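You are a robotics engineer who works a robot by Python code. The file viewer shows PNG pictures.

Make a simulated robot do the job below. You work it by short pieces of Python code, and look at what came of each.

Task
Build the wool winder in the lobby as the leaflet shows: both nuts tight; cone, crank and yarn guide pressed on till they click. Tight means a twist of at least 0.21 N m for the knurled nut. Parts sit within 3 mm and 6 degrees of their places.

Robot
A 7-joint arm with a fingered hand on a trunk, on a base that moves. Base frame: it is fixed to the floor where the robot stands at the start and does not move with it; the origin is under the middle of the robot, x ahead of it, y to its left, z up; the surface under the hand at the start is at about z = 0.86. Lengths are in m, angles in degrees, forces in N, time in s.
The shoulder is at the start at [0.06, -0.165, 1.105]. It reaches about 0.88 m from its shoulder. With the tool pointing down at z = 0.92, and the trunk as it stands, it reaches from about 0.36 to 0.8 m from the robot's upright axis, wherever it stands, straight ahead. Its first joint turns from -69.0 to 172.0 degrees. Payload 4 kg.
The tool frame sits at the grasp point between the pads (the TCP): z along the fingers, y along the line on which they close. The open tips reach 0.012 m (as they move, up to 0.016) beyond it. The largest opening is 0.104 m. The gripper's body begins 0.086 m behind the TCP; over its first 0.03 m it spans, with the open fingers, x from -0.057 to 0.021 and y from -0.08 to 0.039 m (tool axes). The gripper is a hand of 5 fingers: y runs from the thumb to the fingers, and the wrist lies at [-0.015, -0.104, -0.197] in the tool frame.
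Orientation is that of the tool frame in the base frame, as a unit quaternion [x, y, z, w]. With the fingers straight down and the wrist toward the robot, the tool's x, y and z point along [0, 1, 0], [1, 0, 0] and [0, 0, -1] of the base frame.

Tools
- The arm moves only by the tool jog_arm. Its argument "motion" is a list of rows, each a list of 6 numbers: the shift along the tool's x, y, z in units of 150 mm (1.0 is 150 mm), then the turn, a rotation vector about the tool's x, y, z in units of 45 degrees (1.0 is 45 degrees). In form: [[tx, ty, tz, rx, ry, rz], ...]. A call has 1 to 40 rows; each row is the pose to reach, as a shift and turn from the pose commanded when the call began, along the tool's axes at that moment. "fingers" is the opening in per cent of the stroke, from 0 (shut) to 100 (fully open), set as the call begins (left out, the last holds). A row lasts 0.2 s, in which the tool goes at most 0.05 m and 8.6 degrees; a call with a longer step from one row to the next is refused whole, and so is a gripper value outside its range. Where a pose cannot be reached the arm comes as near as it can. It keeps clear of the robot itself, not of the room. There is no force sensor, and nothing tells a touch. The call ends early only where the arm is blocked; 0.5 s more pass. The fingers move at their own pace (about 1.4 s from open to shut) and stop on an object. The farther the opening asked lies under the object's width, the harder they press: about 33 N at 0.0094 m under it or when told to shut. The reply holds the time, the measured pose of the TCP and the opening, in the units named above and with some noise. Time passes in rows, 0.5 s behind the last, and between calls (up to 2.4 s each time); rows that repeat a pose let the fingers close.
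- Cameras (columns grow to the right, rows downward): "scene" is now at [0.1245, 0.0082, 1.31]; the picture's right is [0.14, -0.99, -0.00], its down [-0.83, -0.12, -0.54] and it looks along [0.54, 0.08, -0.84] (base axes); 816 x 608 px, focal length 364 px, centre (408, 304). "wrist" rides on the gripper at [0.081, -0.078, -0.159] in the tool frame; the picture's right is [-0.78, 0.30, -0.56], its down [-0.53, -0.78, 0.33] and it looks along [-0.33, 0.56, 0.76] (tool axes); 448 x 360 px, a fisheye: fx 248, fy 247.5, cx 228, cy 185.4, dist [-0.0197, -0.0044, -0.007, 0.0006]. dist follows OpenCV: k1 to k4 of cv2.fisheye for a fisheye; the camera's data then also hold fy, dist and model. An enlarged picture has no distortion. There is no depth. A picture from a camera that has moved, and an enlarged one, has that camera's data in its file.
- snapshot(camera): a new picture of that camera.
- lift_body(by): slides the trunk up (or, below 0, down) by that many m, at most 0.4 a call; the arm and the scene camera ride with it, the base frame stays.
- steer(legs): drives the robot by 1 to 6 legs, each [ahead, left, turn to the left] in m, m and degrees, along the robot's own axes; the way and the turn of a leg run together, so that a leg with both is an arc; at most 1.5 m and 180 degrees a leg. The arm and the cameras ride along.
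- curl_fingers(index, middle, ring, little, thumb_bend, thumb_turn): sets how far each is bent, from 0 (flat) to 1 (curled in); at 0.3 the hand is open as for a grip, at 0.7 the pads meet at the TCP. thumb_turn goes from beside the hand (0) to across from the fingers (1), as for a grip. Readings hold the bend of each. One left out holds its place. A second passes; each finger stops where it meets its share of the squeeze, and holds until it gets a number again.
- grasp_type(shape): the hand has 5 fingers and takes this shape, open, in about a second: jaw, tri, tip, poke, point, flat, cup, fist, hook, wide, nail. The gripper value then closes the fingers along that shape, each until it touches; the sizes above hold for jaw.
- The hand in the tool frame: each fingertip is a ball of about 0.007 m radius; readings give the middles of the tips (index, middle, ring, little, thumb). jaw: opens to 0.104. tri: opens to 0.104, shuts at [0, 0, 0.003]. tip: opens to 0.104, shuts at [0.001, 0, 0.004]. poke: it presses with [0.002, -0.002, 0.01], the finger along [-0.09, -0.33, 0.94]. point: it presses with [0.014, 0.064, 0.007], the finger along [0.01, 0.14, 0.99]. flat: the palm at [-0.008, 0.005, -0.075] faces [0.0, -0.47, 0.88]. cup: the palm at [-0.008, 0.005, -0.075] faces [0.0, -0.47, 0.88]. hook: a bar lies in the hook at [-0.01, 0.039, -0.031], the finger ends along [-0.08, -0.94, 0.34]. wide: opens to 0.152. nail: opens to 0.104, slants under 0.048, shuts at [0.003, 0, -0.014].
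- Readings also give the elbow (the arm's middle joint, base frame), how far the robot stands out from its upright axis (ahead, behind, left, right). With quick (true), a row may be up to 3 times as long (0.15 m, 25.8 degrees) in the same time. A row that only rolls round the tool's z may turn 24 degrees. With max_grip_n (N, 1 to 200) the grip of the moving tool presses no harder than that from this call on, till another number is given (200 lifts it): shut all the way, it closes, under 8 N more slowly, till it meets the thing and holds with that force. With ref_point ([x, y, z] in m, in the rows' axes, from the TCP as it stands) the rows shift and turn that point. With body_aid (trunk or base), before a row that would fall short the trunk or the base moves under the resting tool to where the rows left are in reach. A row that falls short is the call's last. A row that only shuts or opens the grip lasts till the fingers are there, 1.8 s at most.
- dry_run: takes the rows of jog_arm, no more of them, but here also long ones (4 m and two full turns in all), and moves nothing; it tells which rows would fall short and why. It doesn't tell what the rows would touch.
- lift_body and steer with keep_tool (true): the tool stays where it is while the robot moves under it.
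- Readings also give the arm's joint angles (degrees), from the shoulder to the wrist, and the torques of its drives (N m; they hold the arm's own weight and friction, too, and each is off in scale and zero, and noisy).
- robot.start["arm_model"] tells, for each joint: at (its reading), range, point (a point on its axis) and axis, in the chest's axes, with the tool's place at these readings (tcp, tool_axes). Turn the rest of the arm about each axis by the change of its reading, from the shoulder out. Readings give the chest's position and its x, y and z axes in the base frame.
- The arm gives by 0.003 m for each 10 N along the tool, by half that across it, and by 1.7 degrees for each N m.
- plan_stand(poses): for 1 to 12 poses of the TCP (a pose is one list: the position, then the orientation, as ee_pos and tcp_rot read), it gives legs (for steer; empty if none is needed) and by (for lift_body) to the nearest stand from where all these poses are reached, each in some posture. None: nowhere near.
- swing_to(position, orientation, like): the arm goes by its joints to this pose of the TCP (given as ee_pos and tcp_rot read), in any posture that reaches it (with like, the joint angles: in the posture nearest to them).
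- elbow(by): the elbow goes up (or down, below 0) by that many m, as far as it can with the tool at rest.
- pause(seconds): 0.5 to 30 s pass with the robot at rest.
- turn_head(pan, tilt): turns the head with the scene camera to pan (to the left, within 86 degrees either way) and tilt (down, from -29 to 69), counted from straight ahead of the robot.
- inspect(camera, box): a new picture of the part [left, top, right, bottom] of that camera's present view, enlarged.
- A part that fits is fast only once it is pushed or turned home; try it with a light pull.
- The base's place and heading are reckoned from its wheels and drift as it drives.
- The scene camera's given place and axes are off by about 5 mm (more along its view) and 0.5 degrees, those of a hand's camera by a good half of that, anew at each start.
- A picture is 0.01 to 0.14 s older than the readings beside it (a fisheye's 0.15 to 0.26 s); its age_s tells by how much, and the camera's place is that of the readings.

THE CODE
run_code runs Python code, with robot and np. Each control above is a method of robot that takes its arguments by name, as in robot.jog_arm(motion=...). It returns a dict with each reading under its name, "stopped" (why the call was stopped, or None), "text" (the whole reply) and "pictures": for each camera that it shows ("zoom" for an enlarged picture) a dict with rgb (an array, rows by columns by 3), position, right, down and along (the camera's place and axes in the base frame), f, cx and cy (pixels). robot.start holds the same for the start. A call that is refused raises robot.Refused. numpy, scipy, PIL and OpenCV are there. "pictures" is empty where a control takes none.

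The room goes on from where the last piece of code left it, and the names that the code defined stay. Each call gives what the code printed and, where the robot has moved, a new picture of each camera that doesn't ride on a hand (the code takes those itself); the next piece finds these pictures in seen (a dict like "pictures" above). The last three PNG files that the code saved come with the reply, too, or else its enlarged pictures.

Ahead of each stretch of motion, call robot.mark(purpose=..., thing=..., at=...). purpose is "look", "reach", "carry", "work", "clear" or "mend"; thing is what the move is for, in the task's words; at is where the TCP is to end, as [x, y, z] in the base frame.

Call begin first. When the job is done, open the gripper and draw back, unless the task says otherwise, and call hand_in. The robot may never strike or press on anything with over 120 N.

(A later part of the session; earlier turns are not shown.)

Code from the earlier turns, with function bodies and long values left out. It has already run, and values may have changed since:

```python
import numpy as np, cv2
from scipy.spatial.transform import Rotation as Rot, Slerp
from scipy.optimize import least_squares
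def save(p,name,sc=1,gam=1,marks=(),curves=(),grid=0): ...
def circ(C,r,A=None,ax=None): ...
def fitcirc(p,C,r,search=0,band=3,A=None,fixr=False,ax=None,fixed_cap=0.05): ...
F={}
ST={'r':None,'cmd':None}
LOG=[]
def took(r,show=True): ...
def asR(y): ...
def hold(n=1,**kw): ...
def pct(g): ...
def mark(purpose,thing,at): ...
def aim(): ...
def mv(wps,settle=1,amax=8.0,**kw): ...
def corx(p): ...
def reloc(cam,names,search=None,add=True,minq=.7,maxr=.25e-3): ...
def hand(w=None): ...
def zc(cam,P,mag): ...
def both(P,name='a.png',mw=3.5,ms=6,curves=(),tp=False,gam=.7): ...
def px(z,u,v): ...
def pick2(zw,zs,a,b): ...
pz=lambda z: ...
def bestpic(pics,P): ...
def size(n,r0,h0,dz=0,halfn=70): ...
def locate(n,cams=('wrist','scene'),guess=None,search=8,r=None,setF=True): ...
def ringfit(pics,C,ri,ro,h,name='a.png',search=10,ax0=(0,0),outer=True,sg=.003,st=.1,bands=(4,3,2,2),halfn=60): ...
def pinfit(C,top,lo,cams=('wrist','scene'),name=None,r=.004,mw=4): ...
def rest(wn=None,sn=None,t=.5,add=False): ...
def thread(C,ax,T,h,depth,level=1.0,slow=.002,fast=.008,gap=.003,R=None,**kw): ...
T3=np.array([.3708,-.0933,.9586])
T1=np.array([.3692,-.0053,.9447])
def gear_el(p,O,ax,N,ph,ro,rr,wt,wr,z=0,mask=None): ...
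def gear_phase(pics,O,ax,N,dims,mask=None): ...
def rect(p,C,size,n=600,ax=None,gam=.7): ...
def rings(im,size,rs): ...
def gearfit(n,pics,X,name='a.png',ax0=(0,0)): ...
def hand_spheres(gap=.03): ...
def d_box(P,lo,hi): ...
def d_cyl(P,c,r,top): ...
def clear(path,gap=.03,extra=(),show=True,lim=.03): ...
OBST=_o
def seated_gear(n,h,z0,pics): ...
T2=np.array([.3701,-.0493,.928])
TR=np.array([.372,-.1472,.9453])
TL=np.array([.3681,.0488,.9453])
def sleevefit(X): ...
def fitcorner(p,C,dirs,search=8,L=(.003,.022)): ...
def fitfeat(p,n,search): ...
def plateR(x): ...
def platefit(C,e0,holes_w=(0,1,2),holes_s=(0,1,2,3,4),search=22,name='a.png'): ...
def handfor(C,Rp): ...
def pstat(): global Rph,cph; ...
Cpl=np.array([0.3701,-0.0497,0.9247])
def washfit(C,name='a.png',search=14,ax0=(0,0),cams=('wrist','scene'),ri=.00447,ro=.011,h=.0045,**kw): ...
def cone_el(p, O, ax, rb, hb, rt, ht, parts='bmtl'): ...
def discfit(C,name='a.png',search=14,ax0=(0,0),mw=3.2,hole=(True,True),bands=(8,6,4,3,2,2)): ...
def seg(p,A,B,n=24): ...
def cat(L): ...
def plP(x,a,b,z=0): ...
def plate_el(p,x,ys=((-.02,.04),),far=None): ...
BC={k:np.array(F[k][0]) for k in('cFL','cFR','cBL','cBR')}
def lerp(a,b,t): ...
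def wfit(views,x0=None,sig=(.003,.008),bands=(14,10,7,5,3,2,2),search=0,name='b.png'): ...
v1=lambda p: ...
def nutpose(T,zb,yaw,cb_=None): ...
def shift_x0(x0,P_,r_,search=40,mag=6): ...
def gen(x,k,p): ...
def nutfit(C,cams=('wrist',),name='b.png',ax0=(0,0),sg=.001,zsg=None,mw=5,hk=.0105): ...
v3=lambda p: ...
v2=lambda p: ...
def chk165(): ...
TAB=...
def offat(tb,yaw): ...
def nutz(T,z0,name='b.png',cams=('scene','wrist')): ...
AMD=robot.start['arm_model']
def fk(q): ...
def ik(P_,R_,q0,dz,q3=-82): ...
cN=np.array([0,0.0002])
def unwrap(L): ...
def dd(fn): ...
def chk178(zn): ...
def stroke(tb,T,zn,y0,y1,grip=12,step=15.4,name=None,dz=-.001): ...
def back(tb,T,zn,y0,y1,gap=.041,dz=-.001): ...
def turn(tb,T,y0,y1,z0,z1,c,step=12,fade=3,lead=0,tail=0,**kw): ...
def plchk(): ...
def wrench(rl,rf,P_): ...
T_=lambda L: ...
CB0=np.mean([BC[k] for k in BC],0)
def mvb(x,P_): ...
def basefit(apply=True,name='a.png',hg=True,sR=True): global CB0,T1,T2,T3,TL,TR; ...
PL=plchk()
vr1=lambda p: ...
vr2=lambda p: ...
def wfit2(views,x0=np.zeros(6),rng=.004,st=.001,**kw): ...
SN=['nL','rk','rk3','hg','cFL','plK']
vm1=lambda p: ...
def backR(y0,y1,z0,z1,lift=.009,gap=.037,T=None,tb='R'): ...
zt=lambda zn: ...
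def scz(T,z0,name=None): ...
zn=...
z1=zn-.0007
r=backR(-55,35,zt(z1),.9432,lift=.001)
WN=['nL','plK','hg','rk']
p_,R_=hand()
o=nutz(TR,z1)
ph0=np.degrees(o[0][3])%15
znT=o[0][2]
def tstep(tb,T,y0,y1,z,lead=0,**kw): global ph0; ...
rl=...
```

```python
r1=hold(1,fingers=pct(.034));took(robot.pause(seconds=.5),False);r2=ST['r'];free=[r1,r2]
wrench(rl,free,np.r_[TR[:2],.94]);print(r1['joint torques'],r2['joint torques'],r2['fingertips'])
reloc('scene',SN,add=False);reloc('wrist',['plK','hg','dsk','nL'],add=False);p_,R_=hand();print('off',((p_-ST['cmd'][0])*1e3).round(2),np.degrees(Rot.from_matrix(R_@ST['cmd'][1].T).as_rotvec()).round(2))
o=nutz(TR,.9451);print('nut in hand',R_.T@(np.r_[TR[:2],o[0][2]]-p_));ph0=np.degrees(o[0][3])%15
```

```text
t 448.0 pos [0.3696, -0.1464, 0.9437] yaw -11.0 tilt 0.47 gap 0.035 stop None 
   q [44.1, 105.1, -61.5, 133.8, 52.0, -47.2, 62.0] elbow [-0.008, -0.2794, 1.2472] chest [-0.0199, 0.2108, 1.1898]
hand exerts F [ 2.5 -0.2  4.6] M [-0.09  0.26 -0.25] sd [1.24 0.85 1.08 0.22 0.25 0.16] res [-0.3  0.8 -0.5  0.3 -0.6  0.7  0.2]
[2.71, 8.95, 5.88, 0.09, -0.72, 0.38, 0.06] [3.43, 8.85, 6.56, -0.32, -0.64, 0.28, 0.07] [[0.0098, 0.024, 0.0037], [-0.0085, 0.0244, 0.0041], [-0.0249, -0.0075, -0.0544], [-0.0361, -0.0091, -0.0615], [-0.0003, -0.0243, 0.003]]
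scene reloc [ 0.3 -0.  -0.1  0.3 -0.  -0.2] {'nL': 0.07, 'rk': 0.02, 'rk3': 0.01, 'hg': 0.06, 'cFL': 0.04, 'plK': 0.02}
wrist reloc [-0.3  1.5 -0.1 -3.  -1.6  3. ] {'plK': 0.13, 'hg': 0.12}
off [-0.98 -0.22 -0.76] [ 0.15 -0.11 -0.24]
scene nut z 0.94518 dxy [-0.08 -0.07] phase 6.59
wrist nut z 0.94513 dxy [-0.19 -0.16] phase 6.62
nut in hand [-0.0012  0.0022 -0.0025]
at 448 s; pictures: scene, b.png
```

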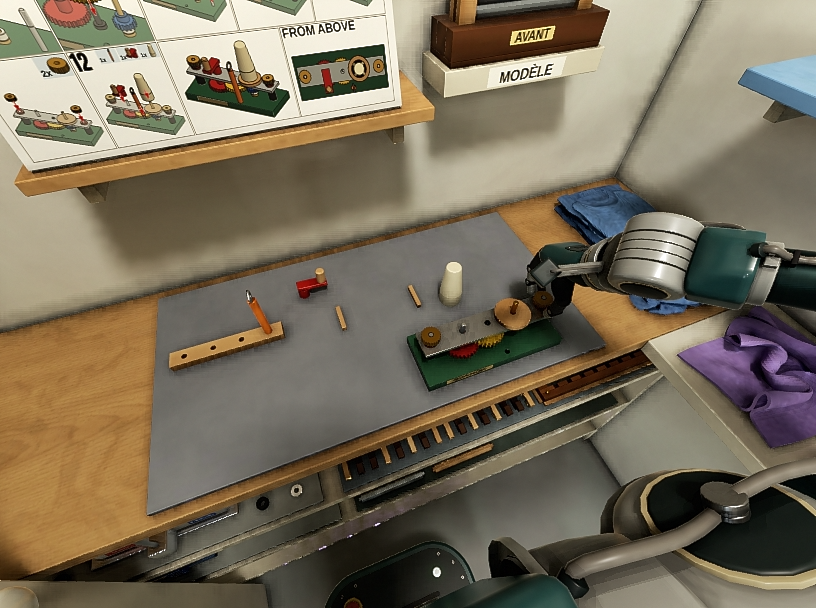

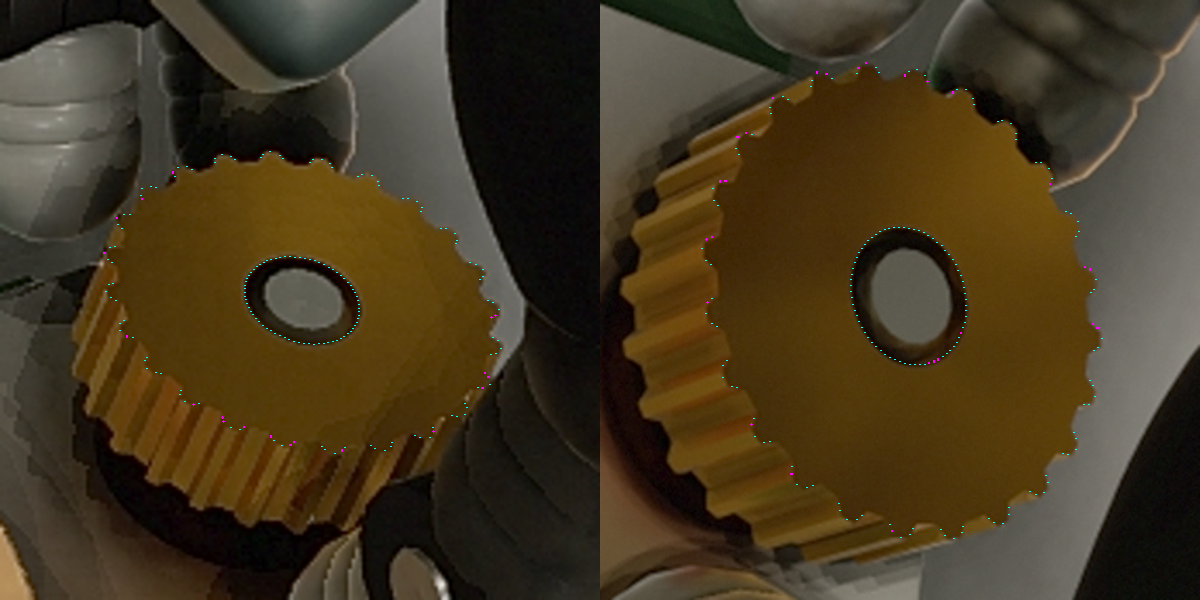

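```python
for k in (0,-55): TAB['R'][k]=np.array([-.9,-.4,-.8,.05,0,-.1])
r=turn('R',TR,-11,-11,.9422,.9422,cN,fade=1,show=False);took(robot.pause(seconds=.5),False);free=[r1,r2,r,ST['r']]
WN=['plK','hg','dsk','nL'];reloc('wrist',WN,add=False);p_,R_=hand();o=nutz(TR,.9451,cams=('wrist',),name=None);print('nut in hand',R_.T@(o[0][:3]-p_))
hold(1,fingers=0,max_grip_n=25,show=False)
rl=tstep('R',TR,-11,-24,.9412)
```

```text
wrist reloc [-0.3  0.5 -0.5 -3.  -2.   4.2] {'plK': 0.15, 'hg': 0.14}
wrist nut z 0.94514 dxy [-0.29 -0.21] phase 6.62
nut in hand [ 0.0002 -0.0003 -0.0025]
yaw -24 z [np.float64(0.94511), np.float64(0.94534)] phase [6.6 6.3] lag of nut behind hand (mod 15) [-1.9 -2.3] pos [0.372, -0.148, 0.9418] gap 0.0185 [[0.008, 0.0155, 0.0045], [-0.0094, 0.0146, 0.0036], [-0.0018, -0.0196, 0.002]] None
    [4.44, 8.37, 7.53, -1.6, -1.49, -0.04, 0.1] [4.59, 9.09, 7.26, -1.45, -1.41, -0.08, 0.06]
at 453 s; pictures: scene, b.png
```

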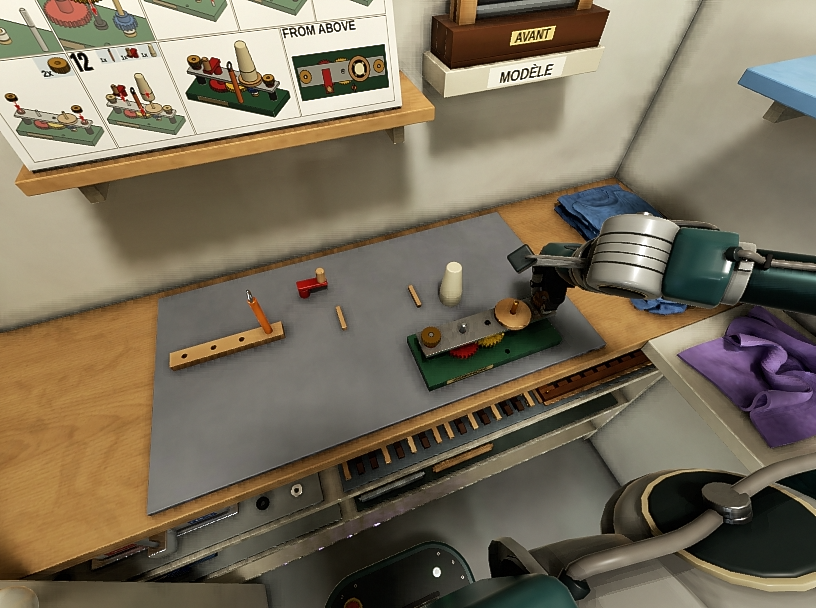

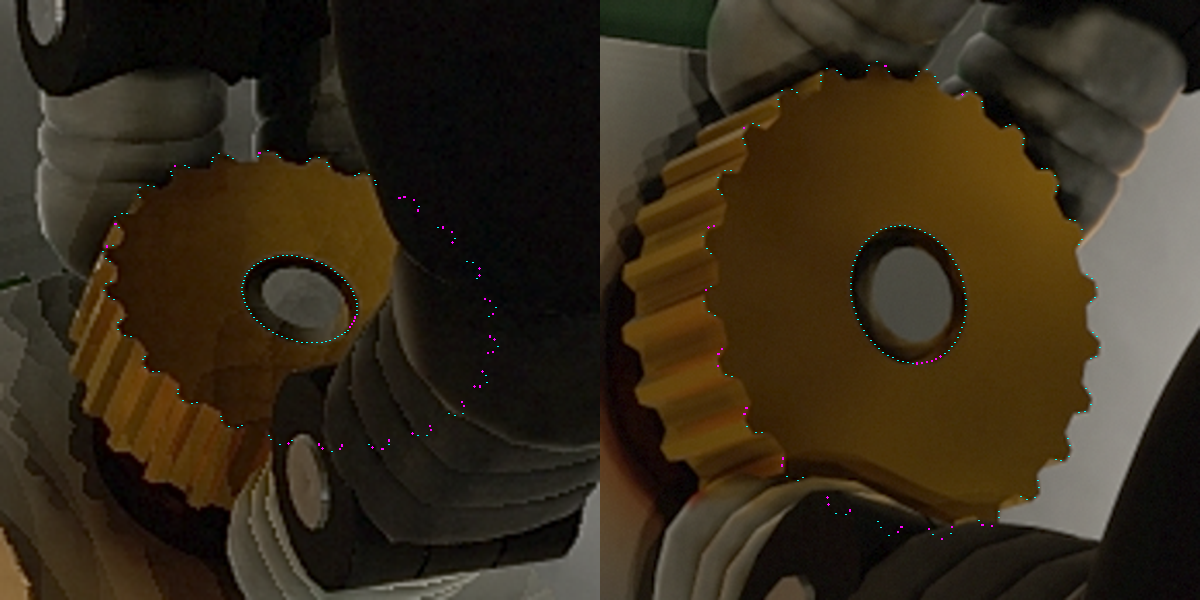

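```python
rl=tstep('R',TR,-24,-36,.9410)
```

```text
yaw -36 z [np.float64(0.94524), np.float64(0.9456)] phase [1.6 5.4] lag of nut behind hand (mod 15) [ 6.9 10.8] pos [0.3722, -0.1483, 0.9415] gap 0.0174 [[0.0101, 0.014, 0.0029], [-0.0094, 0.0146, 0.0036], [-0.0008, -0.019, 0.0018]] None
    [4.72, 8.08, 7.04, -1.58, -1.47, -0.36, 0.24] [4.99, 8.91, 6.8, -0.92, -1.31, 0.04, 0.26]
at 455 s; pictures: scene, b.png
```

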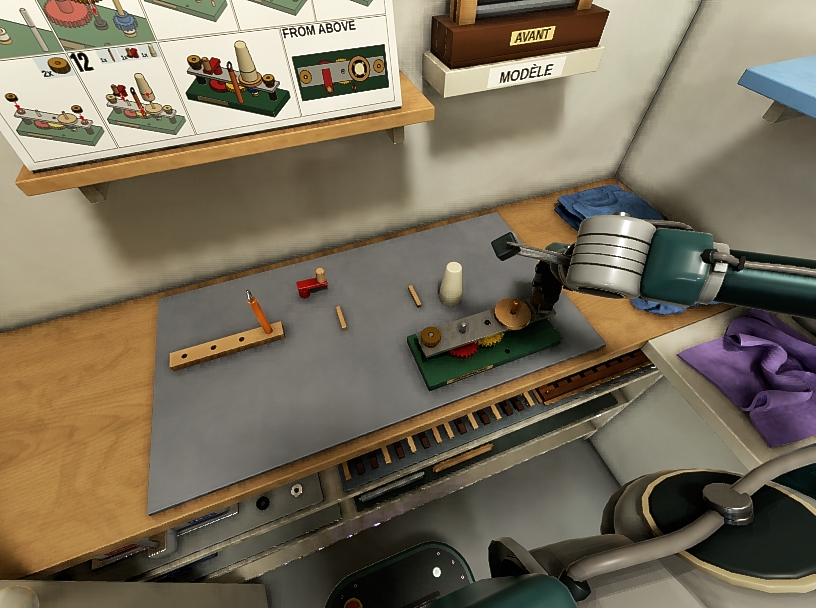

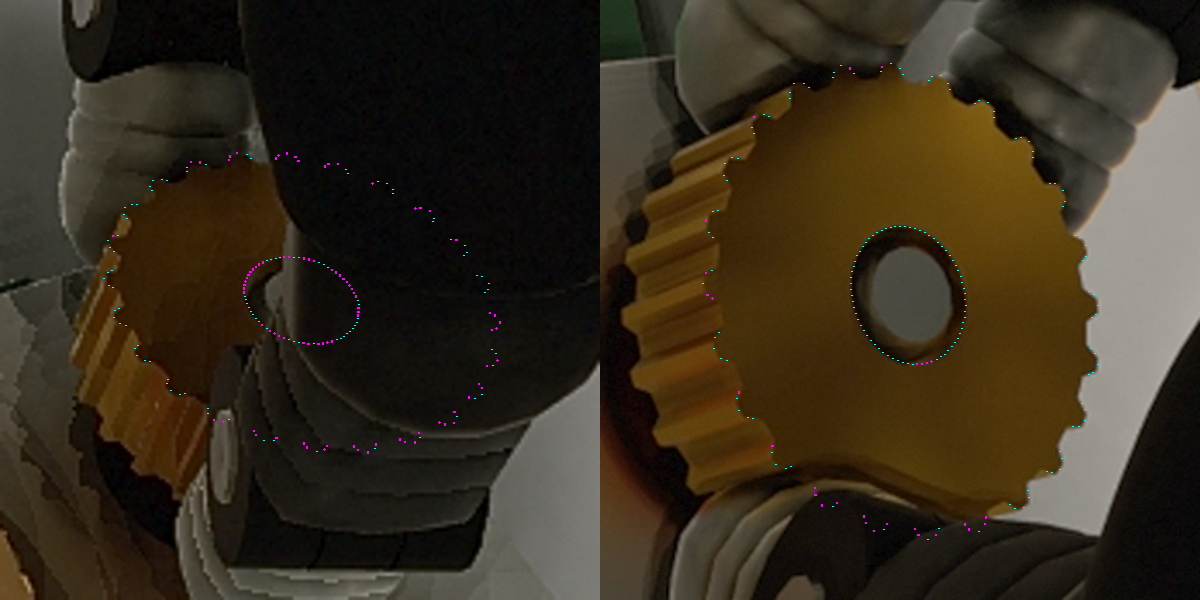

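```python
took(robot.pause(seconds=.5),False);rl.append(ST['r'])
r1=hold(1,fingers=pct(.034));took(robot.pause(seconds=.5),False);r2=ST['r'];free=[r1,r2]
def wrench(rl,rf,P_,sm=.12):
    tl=np.mean([r['joint torques'] for r in rl],0);tf=np.mean([r['joint torques'] for r in rf],0);r=rl[-1]
    cp=np.array(r['chest position']);cR=np.array(r['chest axes']).T;_,_,pts,axs=fk(r['joint angles']);pts=cp+pts@cR.T;axs=axs@cR.T
    J=np.c_[np.cross(axs,P_-pts),axs];sg=np.array([.45,.45,.35,.35,.12,.12,.05])
    A=np.r_[J/sg[:,None],np.diag([1/30,1/30,1/30,1/sm,1/sm,1/2])];b=np.r_[(tl-tf)/sg,np.zeros(6)]
    w=np.linalg.lstsq(A,b,rcond=None)[0];sd=np.sqrt(np.diag(np.linalg.inv(A.T@A)))
    print('hand exerts F',w[:3].round(1),'M',w[3:].round(2),'sd',sd.round(2),'res',((J@w-(tl-tf))/sg).round(1));return w
wrench(rl,free,np.r_[TR[:2],.94]);print([q['joint torques'] for q in rl+free])
reloc('wrist',WN,add=False);p_,R_=hand();print('off',((p_-ST['cmd'][0])*1e3).round(2),np.degrees(Rot.from_matrix(R_@ST['cmd'][1].T).as_rotvec()).round(2))
o=nutz(TR,.9451,cams=('wrist',));print('nut in hand',R_.T@(o[0][:3]-p_))
print('left nut again:');a=[q for q in LOG if 361.5<q['t']<363.2];b=[q for q in LOG if 363.5<q['t']<364.5];print(len(a),len(b));wrench(a,b,np.r_[TL[:2],.94])
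```

```text
t 457.2 pos [0.3715, -0.1483, 0.9407] yaw -36.0 tilt 0.00 gap 0.0325 stop None 
   q [44.9, 96.6, -59.0, 136.2, 44.8, -72.4, 88.1] elbow [0.0324, -0.2908, 1.2101] chest [-0.0197, 0.2112, 1.1896]
hand exerts F [ 2.5 -1.9  0.1] M [ 0.03  0.02 -0.19] sd [0.91 0.63 1.07 0.11 0.12 0.09] res [ 0.1 -0.2 -0.4  0.5 -0.5 -0.2  0.1]
[[4.72, 8.08, 7.04, -1.58, -1.47, -0.36, 0.24], [4.99, 8.91, 6.8, -0.92, -1.31, 0.04, 0.26], [5.11, 9.0, 7.02, -1.01, -1.41, -0.07, 0.26], [4.09, 8.42, 6.23, 0.45, -1.0, 0.02, 0.08], [4.64, 7.65, 6.17, 0.14, -0.89, -0.05, 0.04]]
wrist reloc [0. 0. 0. 0. 0. 0.] {}
off [ 0.19 -5.31 -0.82] [-0.18  0.09 -0.  ]
wrist nut z 0.94818 dxy [-0.    0.01] phase 9.34
nut in hand [ 0.0033 -0.0036 -0.0072]
left nut again:
2 2
hand exerts F [-2.4  6.7 -2.9] M [-0.04  0.01 -0.42] sd [0.89 0.82 1.18 0.11 0.11 0.09] res [-0.3  0.8 -0.1 -0.1  0.1  0.4 -0.1]
at 458 s; pictures: scene, b.png
```

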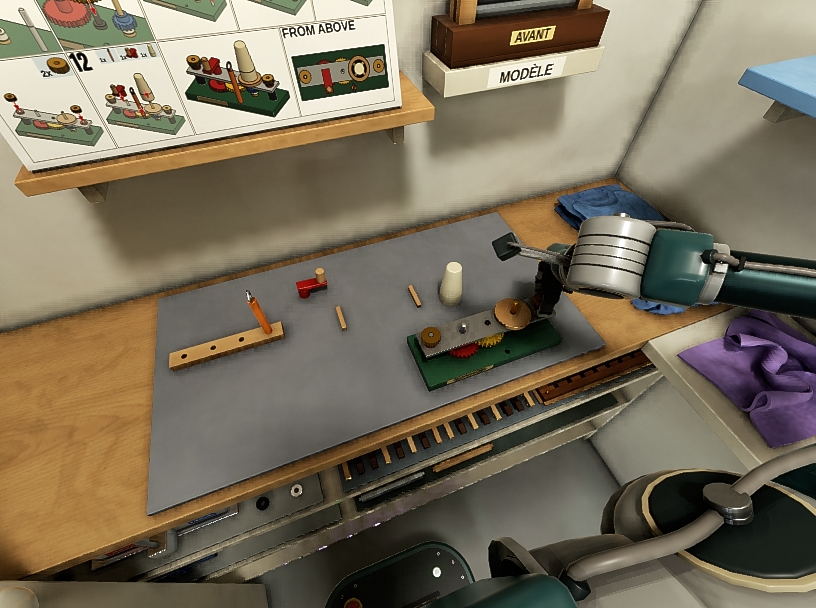

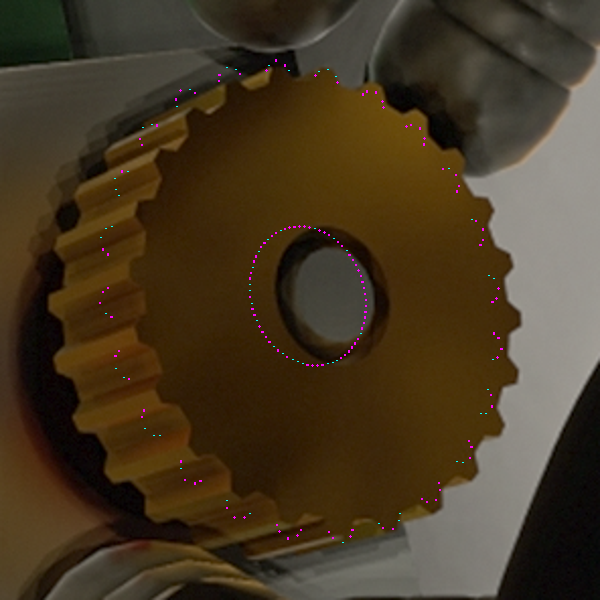

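```python
def linkframes(q):
    Rr=np.eye(3);t=np.zeros(3);out=[]
    for i in range(7):
        a=np.array(AMD['axis'][i]);a/=np.linalg.norm(a);p0=np.array(AMD['point'][i]);pi_,ai=Rr@p0+t,Rr@a
        Ri=Rot.from_rotvec(a*np.radians(q[i]-AMD['at'][i])).as_matrix();t=t+Rr@(p0-Ri@p0);Rr=Rr@Ri;out.append((pi_,ai,Rr.copy()))
    return out
def regr(r):
    L=linkframes(r['joint angles']);up=np.array(r['chest axes'])@np.array([0,0,1.]);Y=np.zeros((7,28))
    for i in range(7):
        for j in range(i,7):
            v=np.cross(up,L[i][1])*9.81
            Y[i,4*j]=v@(L[j][0]-L[i][0]);Y[i,4*j+1:4*j+4]=v@L[j][2]
    return Y
FR=[r for r in LOG if 'joint torques' in r and (r['finger_gap']>.028 or r['t']<270) and not(164<r['t']<186 and r['finger_gap']<.045) and not(218<r['t']<239)]
Ys=np.array([regr(r) for r in FR]);Ts=np.array([r['joint torques'] for r in FR]);SGJ=np.array([.45,.45,.35,.35,.12,.12,.05])
def gres(x): return np.r_[((x[28:35]*(Ys@x[:28])+x[35:42]-Ts)/SGJ).ravel(),x[:28]/np.tile([3,.3,.3,.3],7),(x[28:35]-1)/.08,x[35:42]/SGJ/1.5]
GX=least_squares(gres,np.r_[np.zeros(28),np.ones(7),np.zeros(7)],loss='soft_l1',f_scale=1.5).x
E_=GX[28:35]*(Ys@GX[:28])+GX[35:42]-Ts;print(len(FR),'rms',E_.std(0).round(3),'scale',GX[28:35].round(2),'zero',GX[35:].round(2))
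def wr(rl,P_,sm=.12,show=True):
    d=np.mean([(np.array(r['joint torques'])-GX[35:42])/GX[28:35]-regr(r)@GX[:28] for r in rl],0);r=rl[-1]
    cp=np.array(r['chest position']);cR=np.array(r['chest axes']).T;_,_,pts,axs=fk(r['joint angles']);pts=cp+pts@cR.T;axs=axs@cR.T
    J=np.c_[np.cross(axs,P_-pts),axs];sg=E_.std(0)*.85
    A=np.r_[J/sg[:,None],np.diag([1/30,1/30,1/30,1/sm,1/sm,1/2])];b=np.r_[d/sg,np.zeros(6)]
    w=np.linalg.lstsq(A,b,rcond=None)[0];sd=np.sqrt(np.diag(np.linalg.inv(A.T@A)))
    if show: print('t',r['t'],'F',w[:3].round(1),'M',w[3:].round(2),'sdMz %.2f'%sd[5])
    return w
for r in LOG:
    if 'joint torques' in r and (350<r['t']<365 or 440<r['t']<459): wr([r],np.r_[r['ee_pos'][:2],.94])
```

```text
170 rms [0.643 0.363 0.516 0.288 0.113 0.072 0.046] scale [1.01 1.01 1.08 0.91 1.01 0.96 1.  ] zero [-0.28 -0.52  0.03 -0.23 -0.15 -0.09  0.02]
t 351.1 F [ 2.2  0.8 -1. ] M [-0.02 -0.06 -0.26] sdMz 0.07
t 352.3 F [ 6.8 -2.3  0.2] M [ 0.12  0.06 -0.17] sdMz 0.08
t 352.8 F [ 7.4 -1.  -1.8] M [-0.01  0.07 -0.18] sdMz 0.08
t 354.3 F [ 0.2 -0.6  0.7] M [ 0.04 -0.02  0.02] sdMz 0.08
t 354.8 F [-0.2  0.2  0.1] M [-0.01 -0.03 -0.01] sdMz 0.08
t 355.9 F [-0.1  0.2  0.7] M [ 0.04 -0.09 -0.05] sdMz 0.08
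t 357.0 F [ 2.4 -1.5 -0.9] M [ 0.06  0.01 -0.05] sdMz 0.08
t 357.5 F [ 3.4 -0.9 -1.7] M [ 0.03  0.04 -0.04] sdMz 0.08
t 358.5 F [ 3.9  1.1 -2.7] M [ 0.   -0.04 -0.37] sdMz 0.08
t 359.0 F [ 3.4  0.9 -3. ] M [ 0.01  0.05 -0.26] sdMz 0.08
t 360.2 F [ 0.9  0.5 -1.8] M [ 0.01 -0.07 -0.51] sdMz 0.08
t 360.7 F [ 2.1  2.7 -5.7] M [-0.01  0.06 -0.37] sdMz 0.08
t 361.7 F [-3.2  6.2 -1.8] M [-0.1  -0.04 -0.42] sdMz 0.08
t 362.2 F [-3.3  6.2 -1.8] M [-0.03 -0.02 -0.38] sdMz 0.08
t 363.7 F [-1.  -0.3  1.1] M [-0.03 -0.03  0.01] sdMz 0.08
t 364.2 F [-0.1 -0.8  0.6] M [0.05 0.01 0.05] sdMz 0.08
t 441.9 F [ 1.  -1.6  0.4] M [ 0.08 -0.02  0.03] sdMz 0.09
t 442.4 F [ 1.1 -1.5  0.3] M [ 0.01  0.03 -0.05] sdMz 0.09
t 443.9 F [-0.3 -0.6  3. ] M [ 0.02  0.03 -0.11] sdMz 0.08
t 444.4 F [1.2 0.2 2.7] M [-0.01  0.   -0.15] sdMz 0.08
t 445.4 F [1.4 0.3 4.2] M [-0.09  0.01 -0.34] sdMz 0.08
t 445.9 F [ 1.7 -1.7  3. ] M [ 0.08  0.05 -0.11] sdMz 0.08
t 448.0 F [-0.5  0.2  0.3] M [ 0.02 -0.08  0.02] sdMz 0.08
t 448.5 F [-0.2 -0.2  0.7] M [ 0.04  0.01 -0.02] sdMz 0.08
t 449.2 F [-0.6  0.7  0.5] M [-0.05 -0.01  0.05] sdMz 0.08
t 449.7 F [ 1.7  0.2 -2.4] M [-0.07  0.04 -0.06] sdMz 0.08
t 451.5 F [ 0.4 -0.   3.8] M [-0.02 -0.06 -0.13] sdMz 0.08
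t 452.6 F [ 3.9 -2.4 -1.1] M [-0.06  0.05 -0.11] sdMz 0.07
t 453.1 F [ 2.4 -2.6  0.2] M [ 0.01  0.02 -0.04] sdMz 0.07
t 454.1 F [ 3.6 -2.5 -2.1] M [-0.07  0.07 -0.3 ] sdMz 0.08
t 454.6 F [ 2.6 -1.5 -0.1] M [ 0.11 -0.02 -0.15] sdMz 0.08
t 455.1 F [ 2.5 -1.8  0.3] M [ 0.07 -0.01 -0.18] sdMz 0.08
t 457.2 F [-0.3  0.3  0.6] M [-0.   -0.06 -0.01] sdMz 0.07
t 457.7 F [ 0.5  0.2 -0.8] M [-0.05  0.03 -0.03] sdMz 0.07
at 458 s; pictures: none, as the robot has not moved
```

```python
TAB['R'][45]=np.array([.1,-1.8,-1.4,-.1,.15,0]);TAB['R'][0]=np.array([.2,-1.2,-1.,-.1,.15,0]);TAB['R'][-55]=np.array([.2,-1.2,-.9,0,.15,0])
mark('work','knurled nut',[TR[0],TR[1],0.9412])
r=turn('R',TR,-36,32,.9422,.9415,cN,step=17,show=False)
took(robot.pause(seconds=.5),False)
WN=['nL','plK','hg','rk'];rest(t=0);p_,R_=hand();print('off',((p_-ST['cmd'][0])*1e3).round(2),np.degrees(Rot.from_matrix(R_@ST['cmd'][1].T).as_rotvec()).round(2),ST['r']['joint angles'])
o=nutz(TR,.9451);print('nut in hand',R_.T@(o[1][:3]-p_));ph0=np.degrees(o[0][3])%15;wr([r,ST['r']],np.r_[TR[:2],.94])
```

```text
wrist reloc [-0.   1.  -0.1  1.7 -0.7 -1.5] {'nL': 0.09, 'plK': 0.27, 'hg': 0.17}
scene reloc [ 0.2  0.  -0.1  0.2  0.  -0.2] {'nL': 0.05, 'rk': 0.02, 'rk3': 0.01, 'hg': 0.07, 'cFL': 0.05, 'plK': 0.04}
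off [-1.02 -0.95 -0.32] [ 0.21 -0.11  0.09] [39.2, 106.4, -58.3, 119.9, 109.2, -33.1, -26.1]
scene nut z 0.94515 dxy [-0.08 -0.07] phase 1.58
wrist nut z 0.94516 dxy [-0.05 -0.28] phase 1.74
nut in hand [-0.0014  0.0006 -0.0027]
t 459.7 F [ 0.7  0.3 -1.3] M [-0.    0.04 -0.01] sdMz 0.09
at 460 s; pictures: scene, b.png
```

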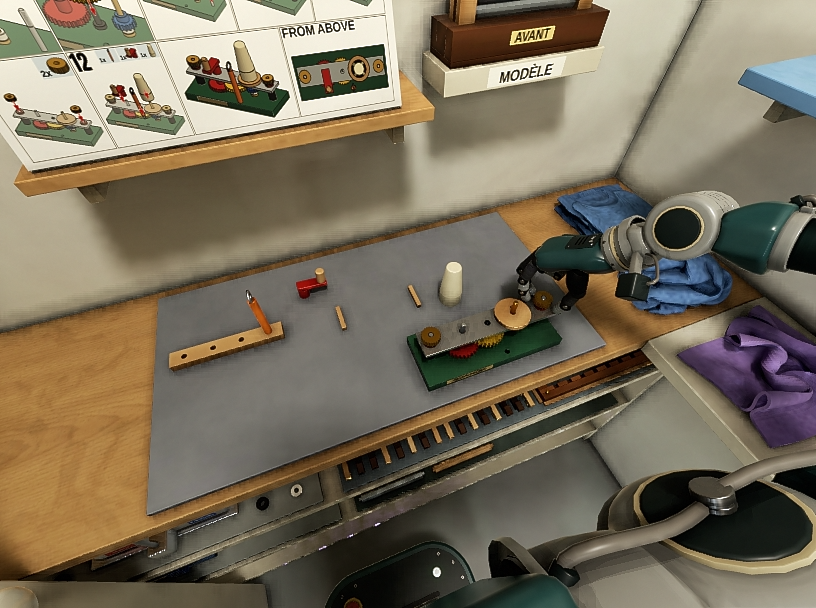

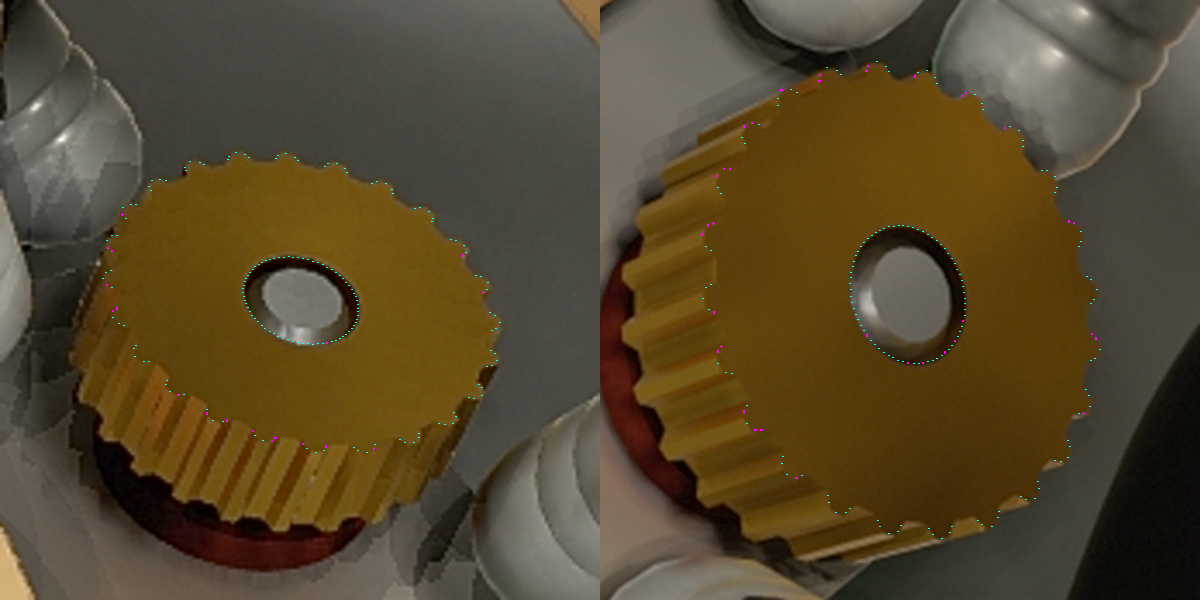

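```python
TAB['R'][45]=np.array([-.8,-1.,-.5,.1,0,0]);TAB['R'][0]=np.array([-.3,-1.1,-.7,0,.1,0])
turn('R',TR,32,32,.9415,.9415,cN,fade=1,show=False)
hold(1,fingers=0,max_grip_n=30,show=False)
rl=tstep('R',TR,32,18,.9402);wr(rl,np.r_[TR[:2],.94])
rl=tstep('R',TR,18,7,.9400);wr(rl,np.r_[TR[:2],.94])
```

```text
yaw 18 z [np.float64(0.945), np.float64(0.94499)] phase [1.2 1.3] lag of nut behind hand (mod 15) [-1.3 -1.3] pos [0.3698, -0.1484, 0.94] gap 0.0143 [[0.0118, 0.0154, 0.0038], [-0.013, 0.0127, 0.003], [-0.0019, -0.0153, 0.0014]] None
    [3.32, 11.34, 6.61, -2.18, -0.65, 0.78, 0.06] [4.02, 10.15, 7.16, -1.69, -0.41, 1.14, 0.12]
t 463.1 F [ 3.3 -1.4 -1.5] M [ 0.   -0.02 -0.15] sdMz 0.09
yaw 7 z [np.float64(0.94812), np.float64(0.94474)] phase [ 9.5 14.2] lag of nut behind hand (mod 15) [4.3 9. ] pos [0.3767, -0.1528, 0.9376] gap 0.0033 [[0.0077, 0.0043, 0.0019], [-0.0102, -0.0047, -0.0037], [0.0008, 0.0161, -0.01]] None
    [4.26, 9.04, 8.39, -0.27, -0.19, 1.47, 0.38] [4.03, 8.45, 7.09, 5.69, 1.31, 1.66, 0.44]
t 465.0 F [-2.6  7.   4.9] M [ 0.01 -0.02 -0.09] sdMz 0.08
at 465 s; pictures: scene, b.png
```

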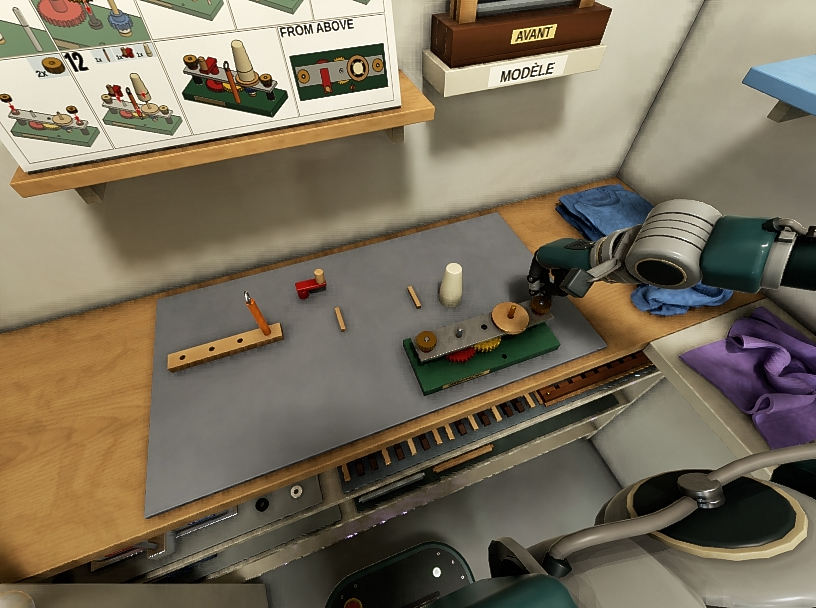

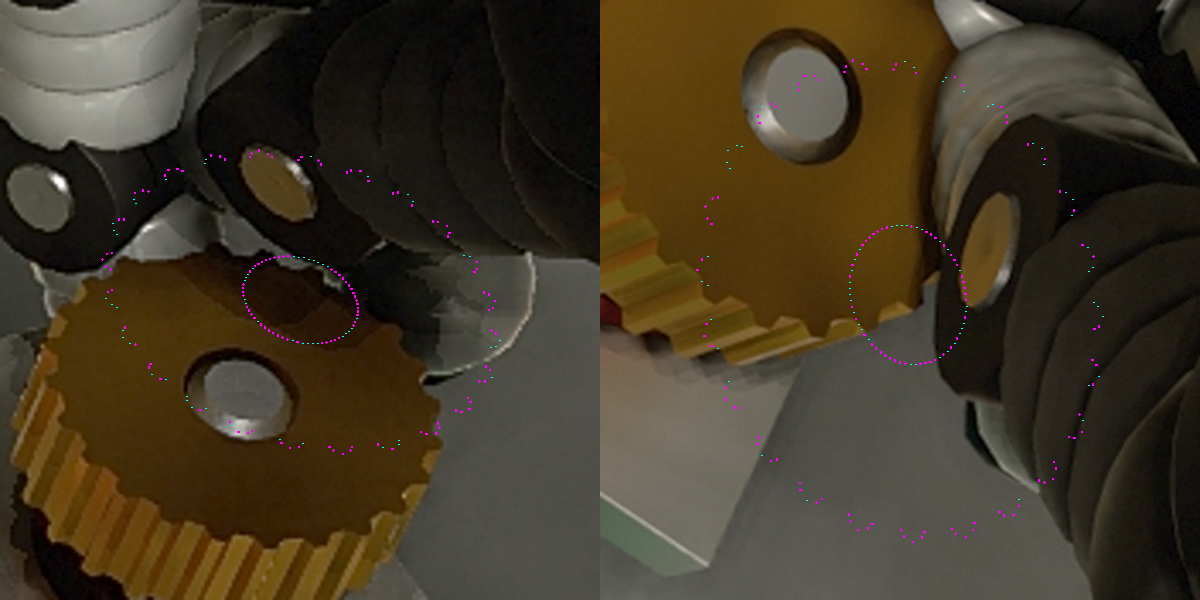

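```python
r=ST['r'];print(r['ee_pos'],r['fingertips'],r['bend'],r['joint torques'])
reloc('scene',['rk','rk2','rk3'],add=False)
both(TR+[-.005,0,.0],'a.png',mw=2.2,ms=6,curves=[circ(TR,.00433)])
z=zc('scene',Cpl,3.2)
cur=[circ(T,.003) for T in (TL,T1,T2,T3,TR)]+[circ(F['hg'][0],.0042)]+[np.linspace(BC[a],BC[b],30) for a,b in (('cFL','cFR'),('cFL','cBL'))]
save(z,'b.png',1.6,.7,curves=cur)
```

```text
[0.3767, -0.1528, 0.9376] [[0.0077, 0.0043, 0.0019], [-0.0102, -0.0047, -0.0037], [-0.0255, -0.0036, -0.0663], [-0.0372, -0.0063, -0.0693], [0.0008, 0.0161, -0.01]] [0.71, 0.75, 1.0, 1.0, 0.8, 1.0] [4.03, 8.45, 7.09, 5.69, 1.31, 1.66, 0.44]
scene reloc [ 0.4 -0.1  0.1  0.3  0.9  0. ] {'rk': 0.03, 'rk2': 0.04, 'rk3': 0.04}
at 465 s; pictures: a.png, b.png
```

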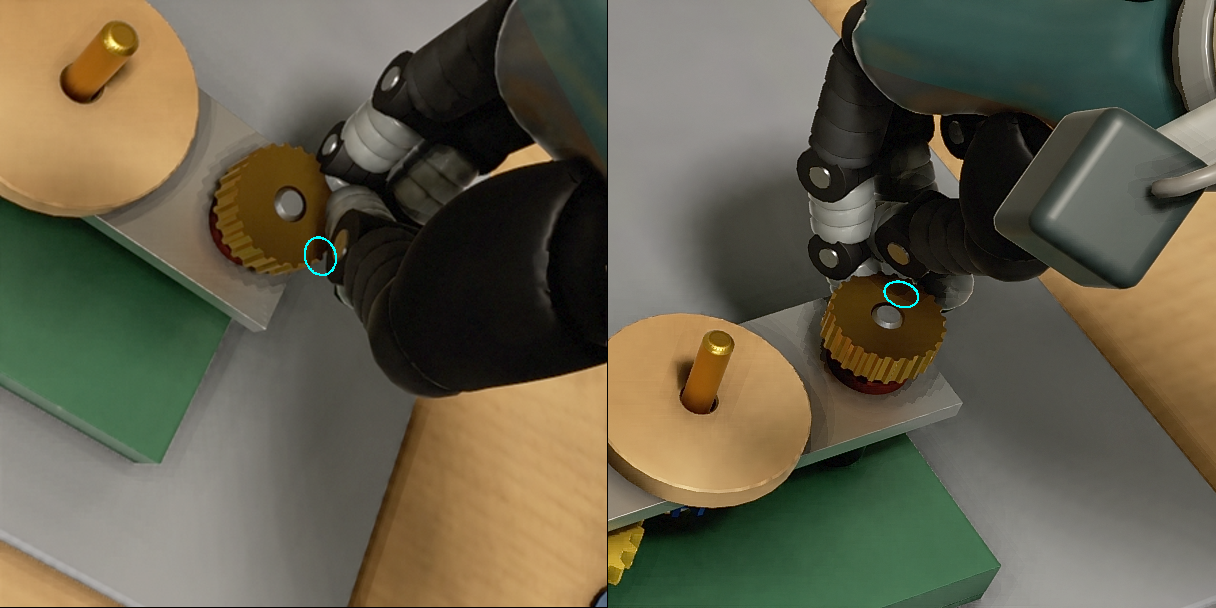

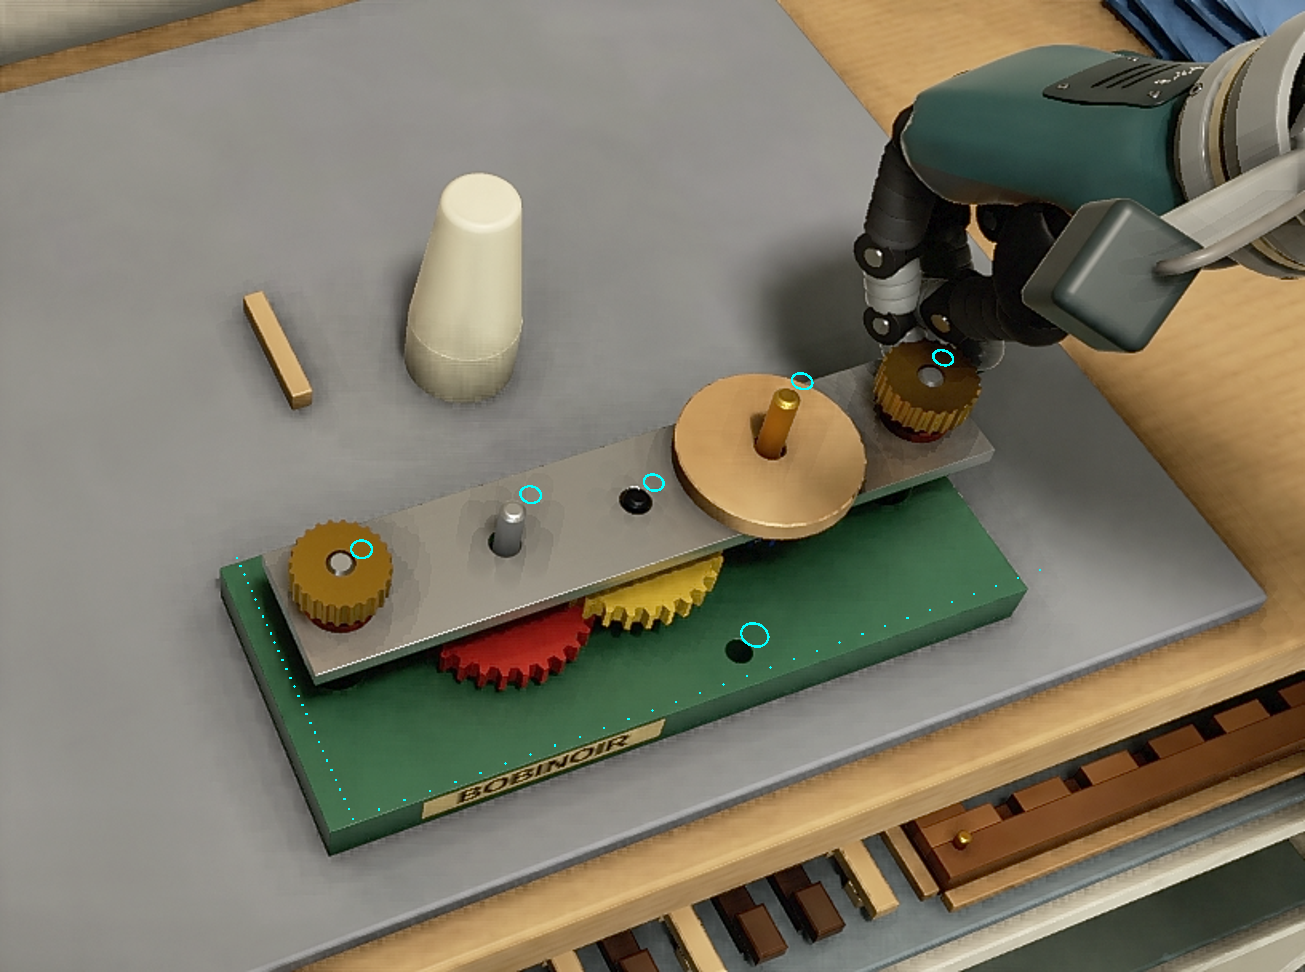

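```python
pa,Ra=aim()
mark('mend','knurled nut',pa+[0.001,-0.009,0.027])
r=mv([(pa+[0.001,-0.007,0.002],Ra,.004),(pa+[0.001,-0.009,0.027],Ra,.012)],settle=0,max_grip_n=12)
r=hold(1,fingers=pct(.038));took(robot.pause(seconds=.5),False);print(ST['r']['fingertips']);wr([r,ST['r']],np.array(r['ee_pos']))
reloc('scene',['rk','rk2','rk3'],add=False)
z=zc('scene',TL,6);f=fitcirc(z,F['nL'][0]+[-.003,.008,0],.00433,30);print(f['C'],f['q']);a_=f['C']
z=zc('scene',F['hg'][0],6);f=fitcirc(z,F['hg'][0]+[-.004,.007,0],.0042,30);print(f['C'],f['q']);b_=f['C']
S=least_squares(lambda x:np.r_[mvb(x,F['nL'][0])-a_,mvb(x,F['hg'][0])-b_]*1e3,[0,0,0],x_scale=1e-3);print(S.x,S.fun)
def applyb(x):
    global TL,T1,T2,T3,TR,CB0,PL
    TL,T1,T2,T3,TR=[mvb(x,T) for T in (TL,T1,T2,T3,TR)]
    for n in ('hg','sL','sR','plK','dsk','stT','brT','cFL','cFR','cBL','cBR','nL','nR'):
        if n in F: F[n][0]=mvb(x,np.array(F[n][0]))
    PL=np.r_[mvb(x,np.r_[PL[:2],0])[:2],PL[2]+x[2]]
    for n in BC: BC[n]=mvb(x,BC[n])
    CB0=np.mean([BC[k] for k in BC],0)
    for n,T in (('sL',TL),('h1',T1),('h2',T2),('h3',T3),('sR',TR),('nL',TL),('disc',T3)): OBST[n]=(OBST[n][0],T[:2].copy(),*OBST[n][2:])
applyb(S.x)
xb=basefit(apply=False,sR=False);applyb(xb)
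print(TL,T1,T3,TR,F['hg'][0],np.degrees(np.arctan2(*(TR-TL)[[0,1]]*[1,-1])))
```

```text
t 466.3 pos [0.3711, -0.1559, 0.9661] yaw 7.1 tilt 0.00 gap 0.0 stop None 
   q [34.6, 111.6, -52.1, 127.9, 78.1, -32.2, 26.4] elbow [-0.0119, -0.2704, 1.288] chest [-0.0196, 0.2111, 1.1913]
t 468.5 pos [0.3713, -0.1559, 0.9658] yaw 7.1 tilt 0.00 gap 0.0354 stop None 
   q [34.6, 111.6, -52.2, 127.9, 78.0, -32.2, 26.4] elbow [-0.0119, -0.2704, 1.288] chest [-0.0194, 0.211, 1.1913]
[[0.0085, 0.0258, 0.0037], [-0.0093, 0.0252, 0.0038], [-0.0253, -0.0068, -0.0549], [-0.0374, -0.0077, -0.0622], [-0.0004, -0.0268, 0.0031]]
t 469.0 F [ 1.3 -0.3 -1.4] M [ 0.03  0.01 -0.02] sdMz 0.09
scene reloc [ 0.2 -0.1  0.1  0.2  0.6 -0.1] {'rk': 0.02, 'rk2': 0.03, 'rk3': 0.02}
[0.3647 0.0568 0.9449] 0.9833333333333333
[ 0.3201 -0.0617  0.8866] 1.0
[-0.009   0.0082 -0.0564] [-0.0155 -0.0413  0.      0.0155  0.0413  0.    ]
base shift mm [-0.03 -0.05] deg -0.022
[0.3647 0.0567 0.9453] [0.3627 0.0027 0.9447] [ 0.3592 -0.0853  0.9586] [ 0.3573 -0.1392  0.9453] [ 0.3201 -0.0617  0.8866] -2.1590857772160685
at 469 s; pictures: scene, a.png
```

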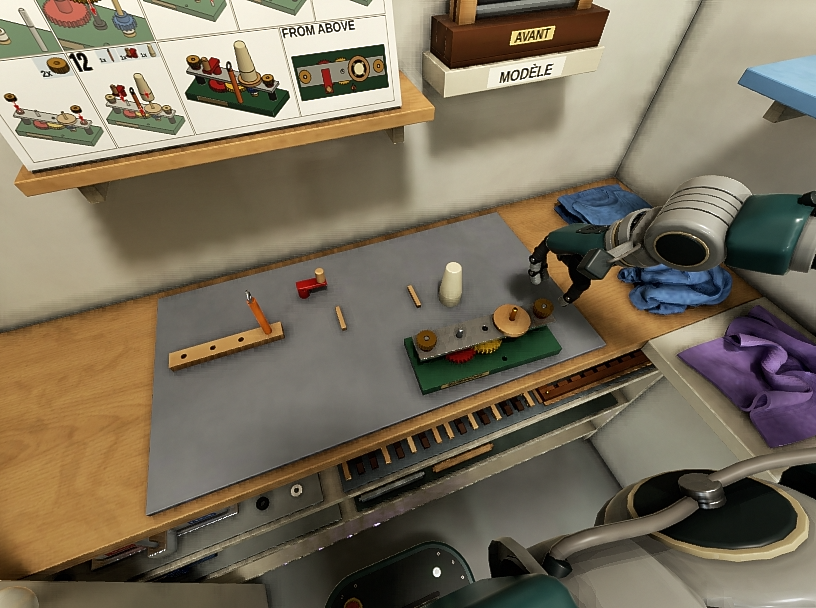

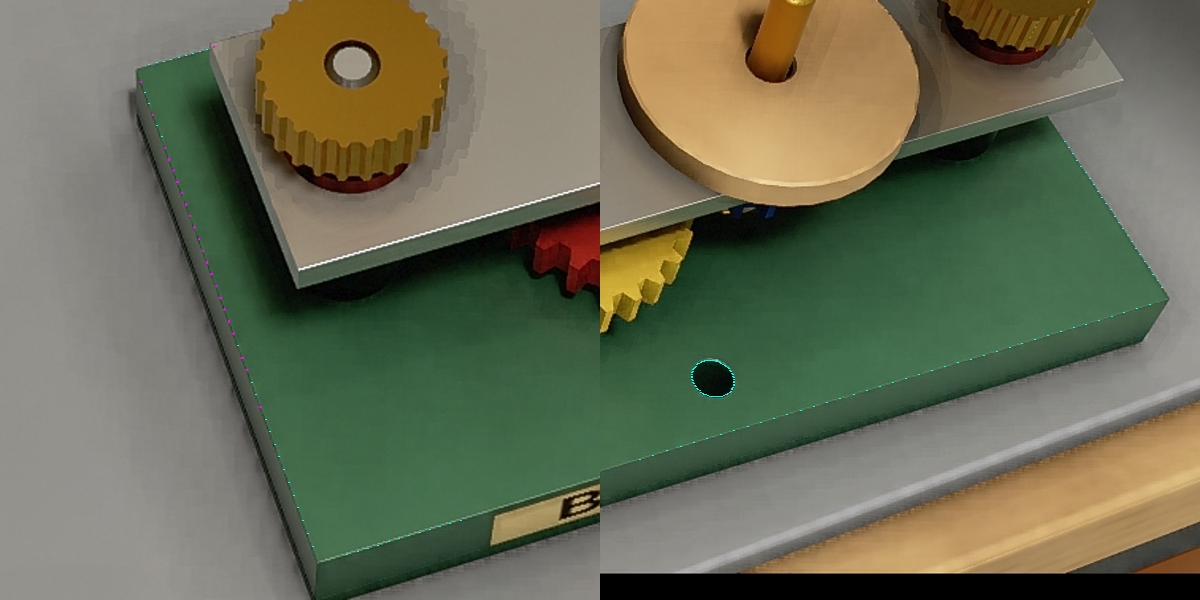

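```python
BY=np.arctan2(*(TR-TL)[[0,1]]*[1,-1]);print(np.degrees(BY))
oL=nutz(TL,.9449,cams=('scene',),name='a.png');oR=nutz(TR,.9451,cams=('scene',),name='b.png')
print('rel phase L',(np.degrees(oL[0][3]-BY))%15,'was',(3.22-1.09)%15,' R',(np.degrees(oR[0][3]-BY))%15,'was',(1.6-1.09)%15)
PL=plchk();F['plK'][0][:2]=PL[:2];F['nR']=[np.r_[TR[:2],.9451],.00433]
for n in ('nL','nR','hg','plK','dsk'):
    f=fitcirc(zc('scene',F[n][0],6),F[n][0],F[n][1],5);print(n,((f['C']-F[n][0])*1e3).round(2),round(f['q'],2))
for r in LOG:
    if 'joint torques' in r and 460<r['t']<466: print(r['finger_gap'],[r['fingertips'][i] for i in (0,1,4)],end=' ');wr([r],np.r_[.372,-.147,.94])
```

```text
-2.1590857772160685
scene nut z 0.94487 dxy [0.02 0.05] phase 3.40
scene nut z 0.94517 dxy [-0.01 -0.01] phase 3.21
rel phase L 5.561570822526063 was 2.13  R 5.371031478571755 was 0.51
plate [ 0.362  -0.0416] -2.0
nL [0.01 0.09 0.  ] 0.95
nR [ 0.   -0.04  0.  ] 1.0
hg [0.01 0.   0.  ] 1.0
plK [0.   0.06 0.  ] 0.95
dsk [ 0.62 -0.63  0.  ] 0.97
0.0325 [[0.0087, 0.024, 0.0041], [-0.0081, 0.0231, 0.0028], [-0.0003, -0.0245, 0.0028]] t 460.2 F [ 0.4  0.6 -1.1] M [-0.07  0.06 -0.06] sdMz 0.09
0.0176 [[0.0093, 0.016, 0.0039], [-0.0091, 0.0156, 0.0042], [0.0, -0.0176, 0.003]] t 461.5 F [ 0.6 -0.7  0.3] M [-0.01  0.01 -0.01] sdMz 0.09
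0.0147 [[0.0101, 0.0143, 0.0047], [-0.0081, 0.017, 0.0034], [-0.0036, -0.017, 0.0019]] t 462.6 F [ 2.5 -2.4 -1.3] M [-0.01 -0.04 -0.16] sdMz 0.09
0.0143 [[0.0118, 0.0154, 0.0038], [-0.013, 0.0127, 0.003], [-0.0019, -0.0153, 0.0014]] t 463.1 F [ 4.1 -0.5 -1.7] M [ 0.01  0.   -0.14] sdMz 0.09
0.014 [[0.0088, 0.0164, 0.004], [-0.0115, 0.0154, 0.0026], [-0.0033, -0.0167, 0.002]] t 464.2 F [3.9 2.8 0.9] M [ 0.01  0.01 -0.26] sdMz 0.08
0.0033 [[0.0077, 0.0043, 0.0019], [-0.0102, -0.0047, -0.0037], [0.0008, 0.0161, -0.01]] t 465.0 F [-9.1 11.3  8.8] M [-0.   -0.05  0.04] sdMz 0.08
at 469 s; pictures: a.png, b.png
```

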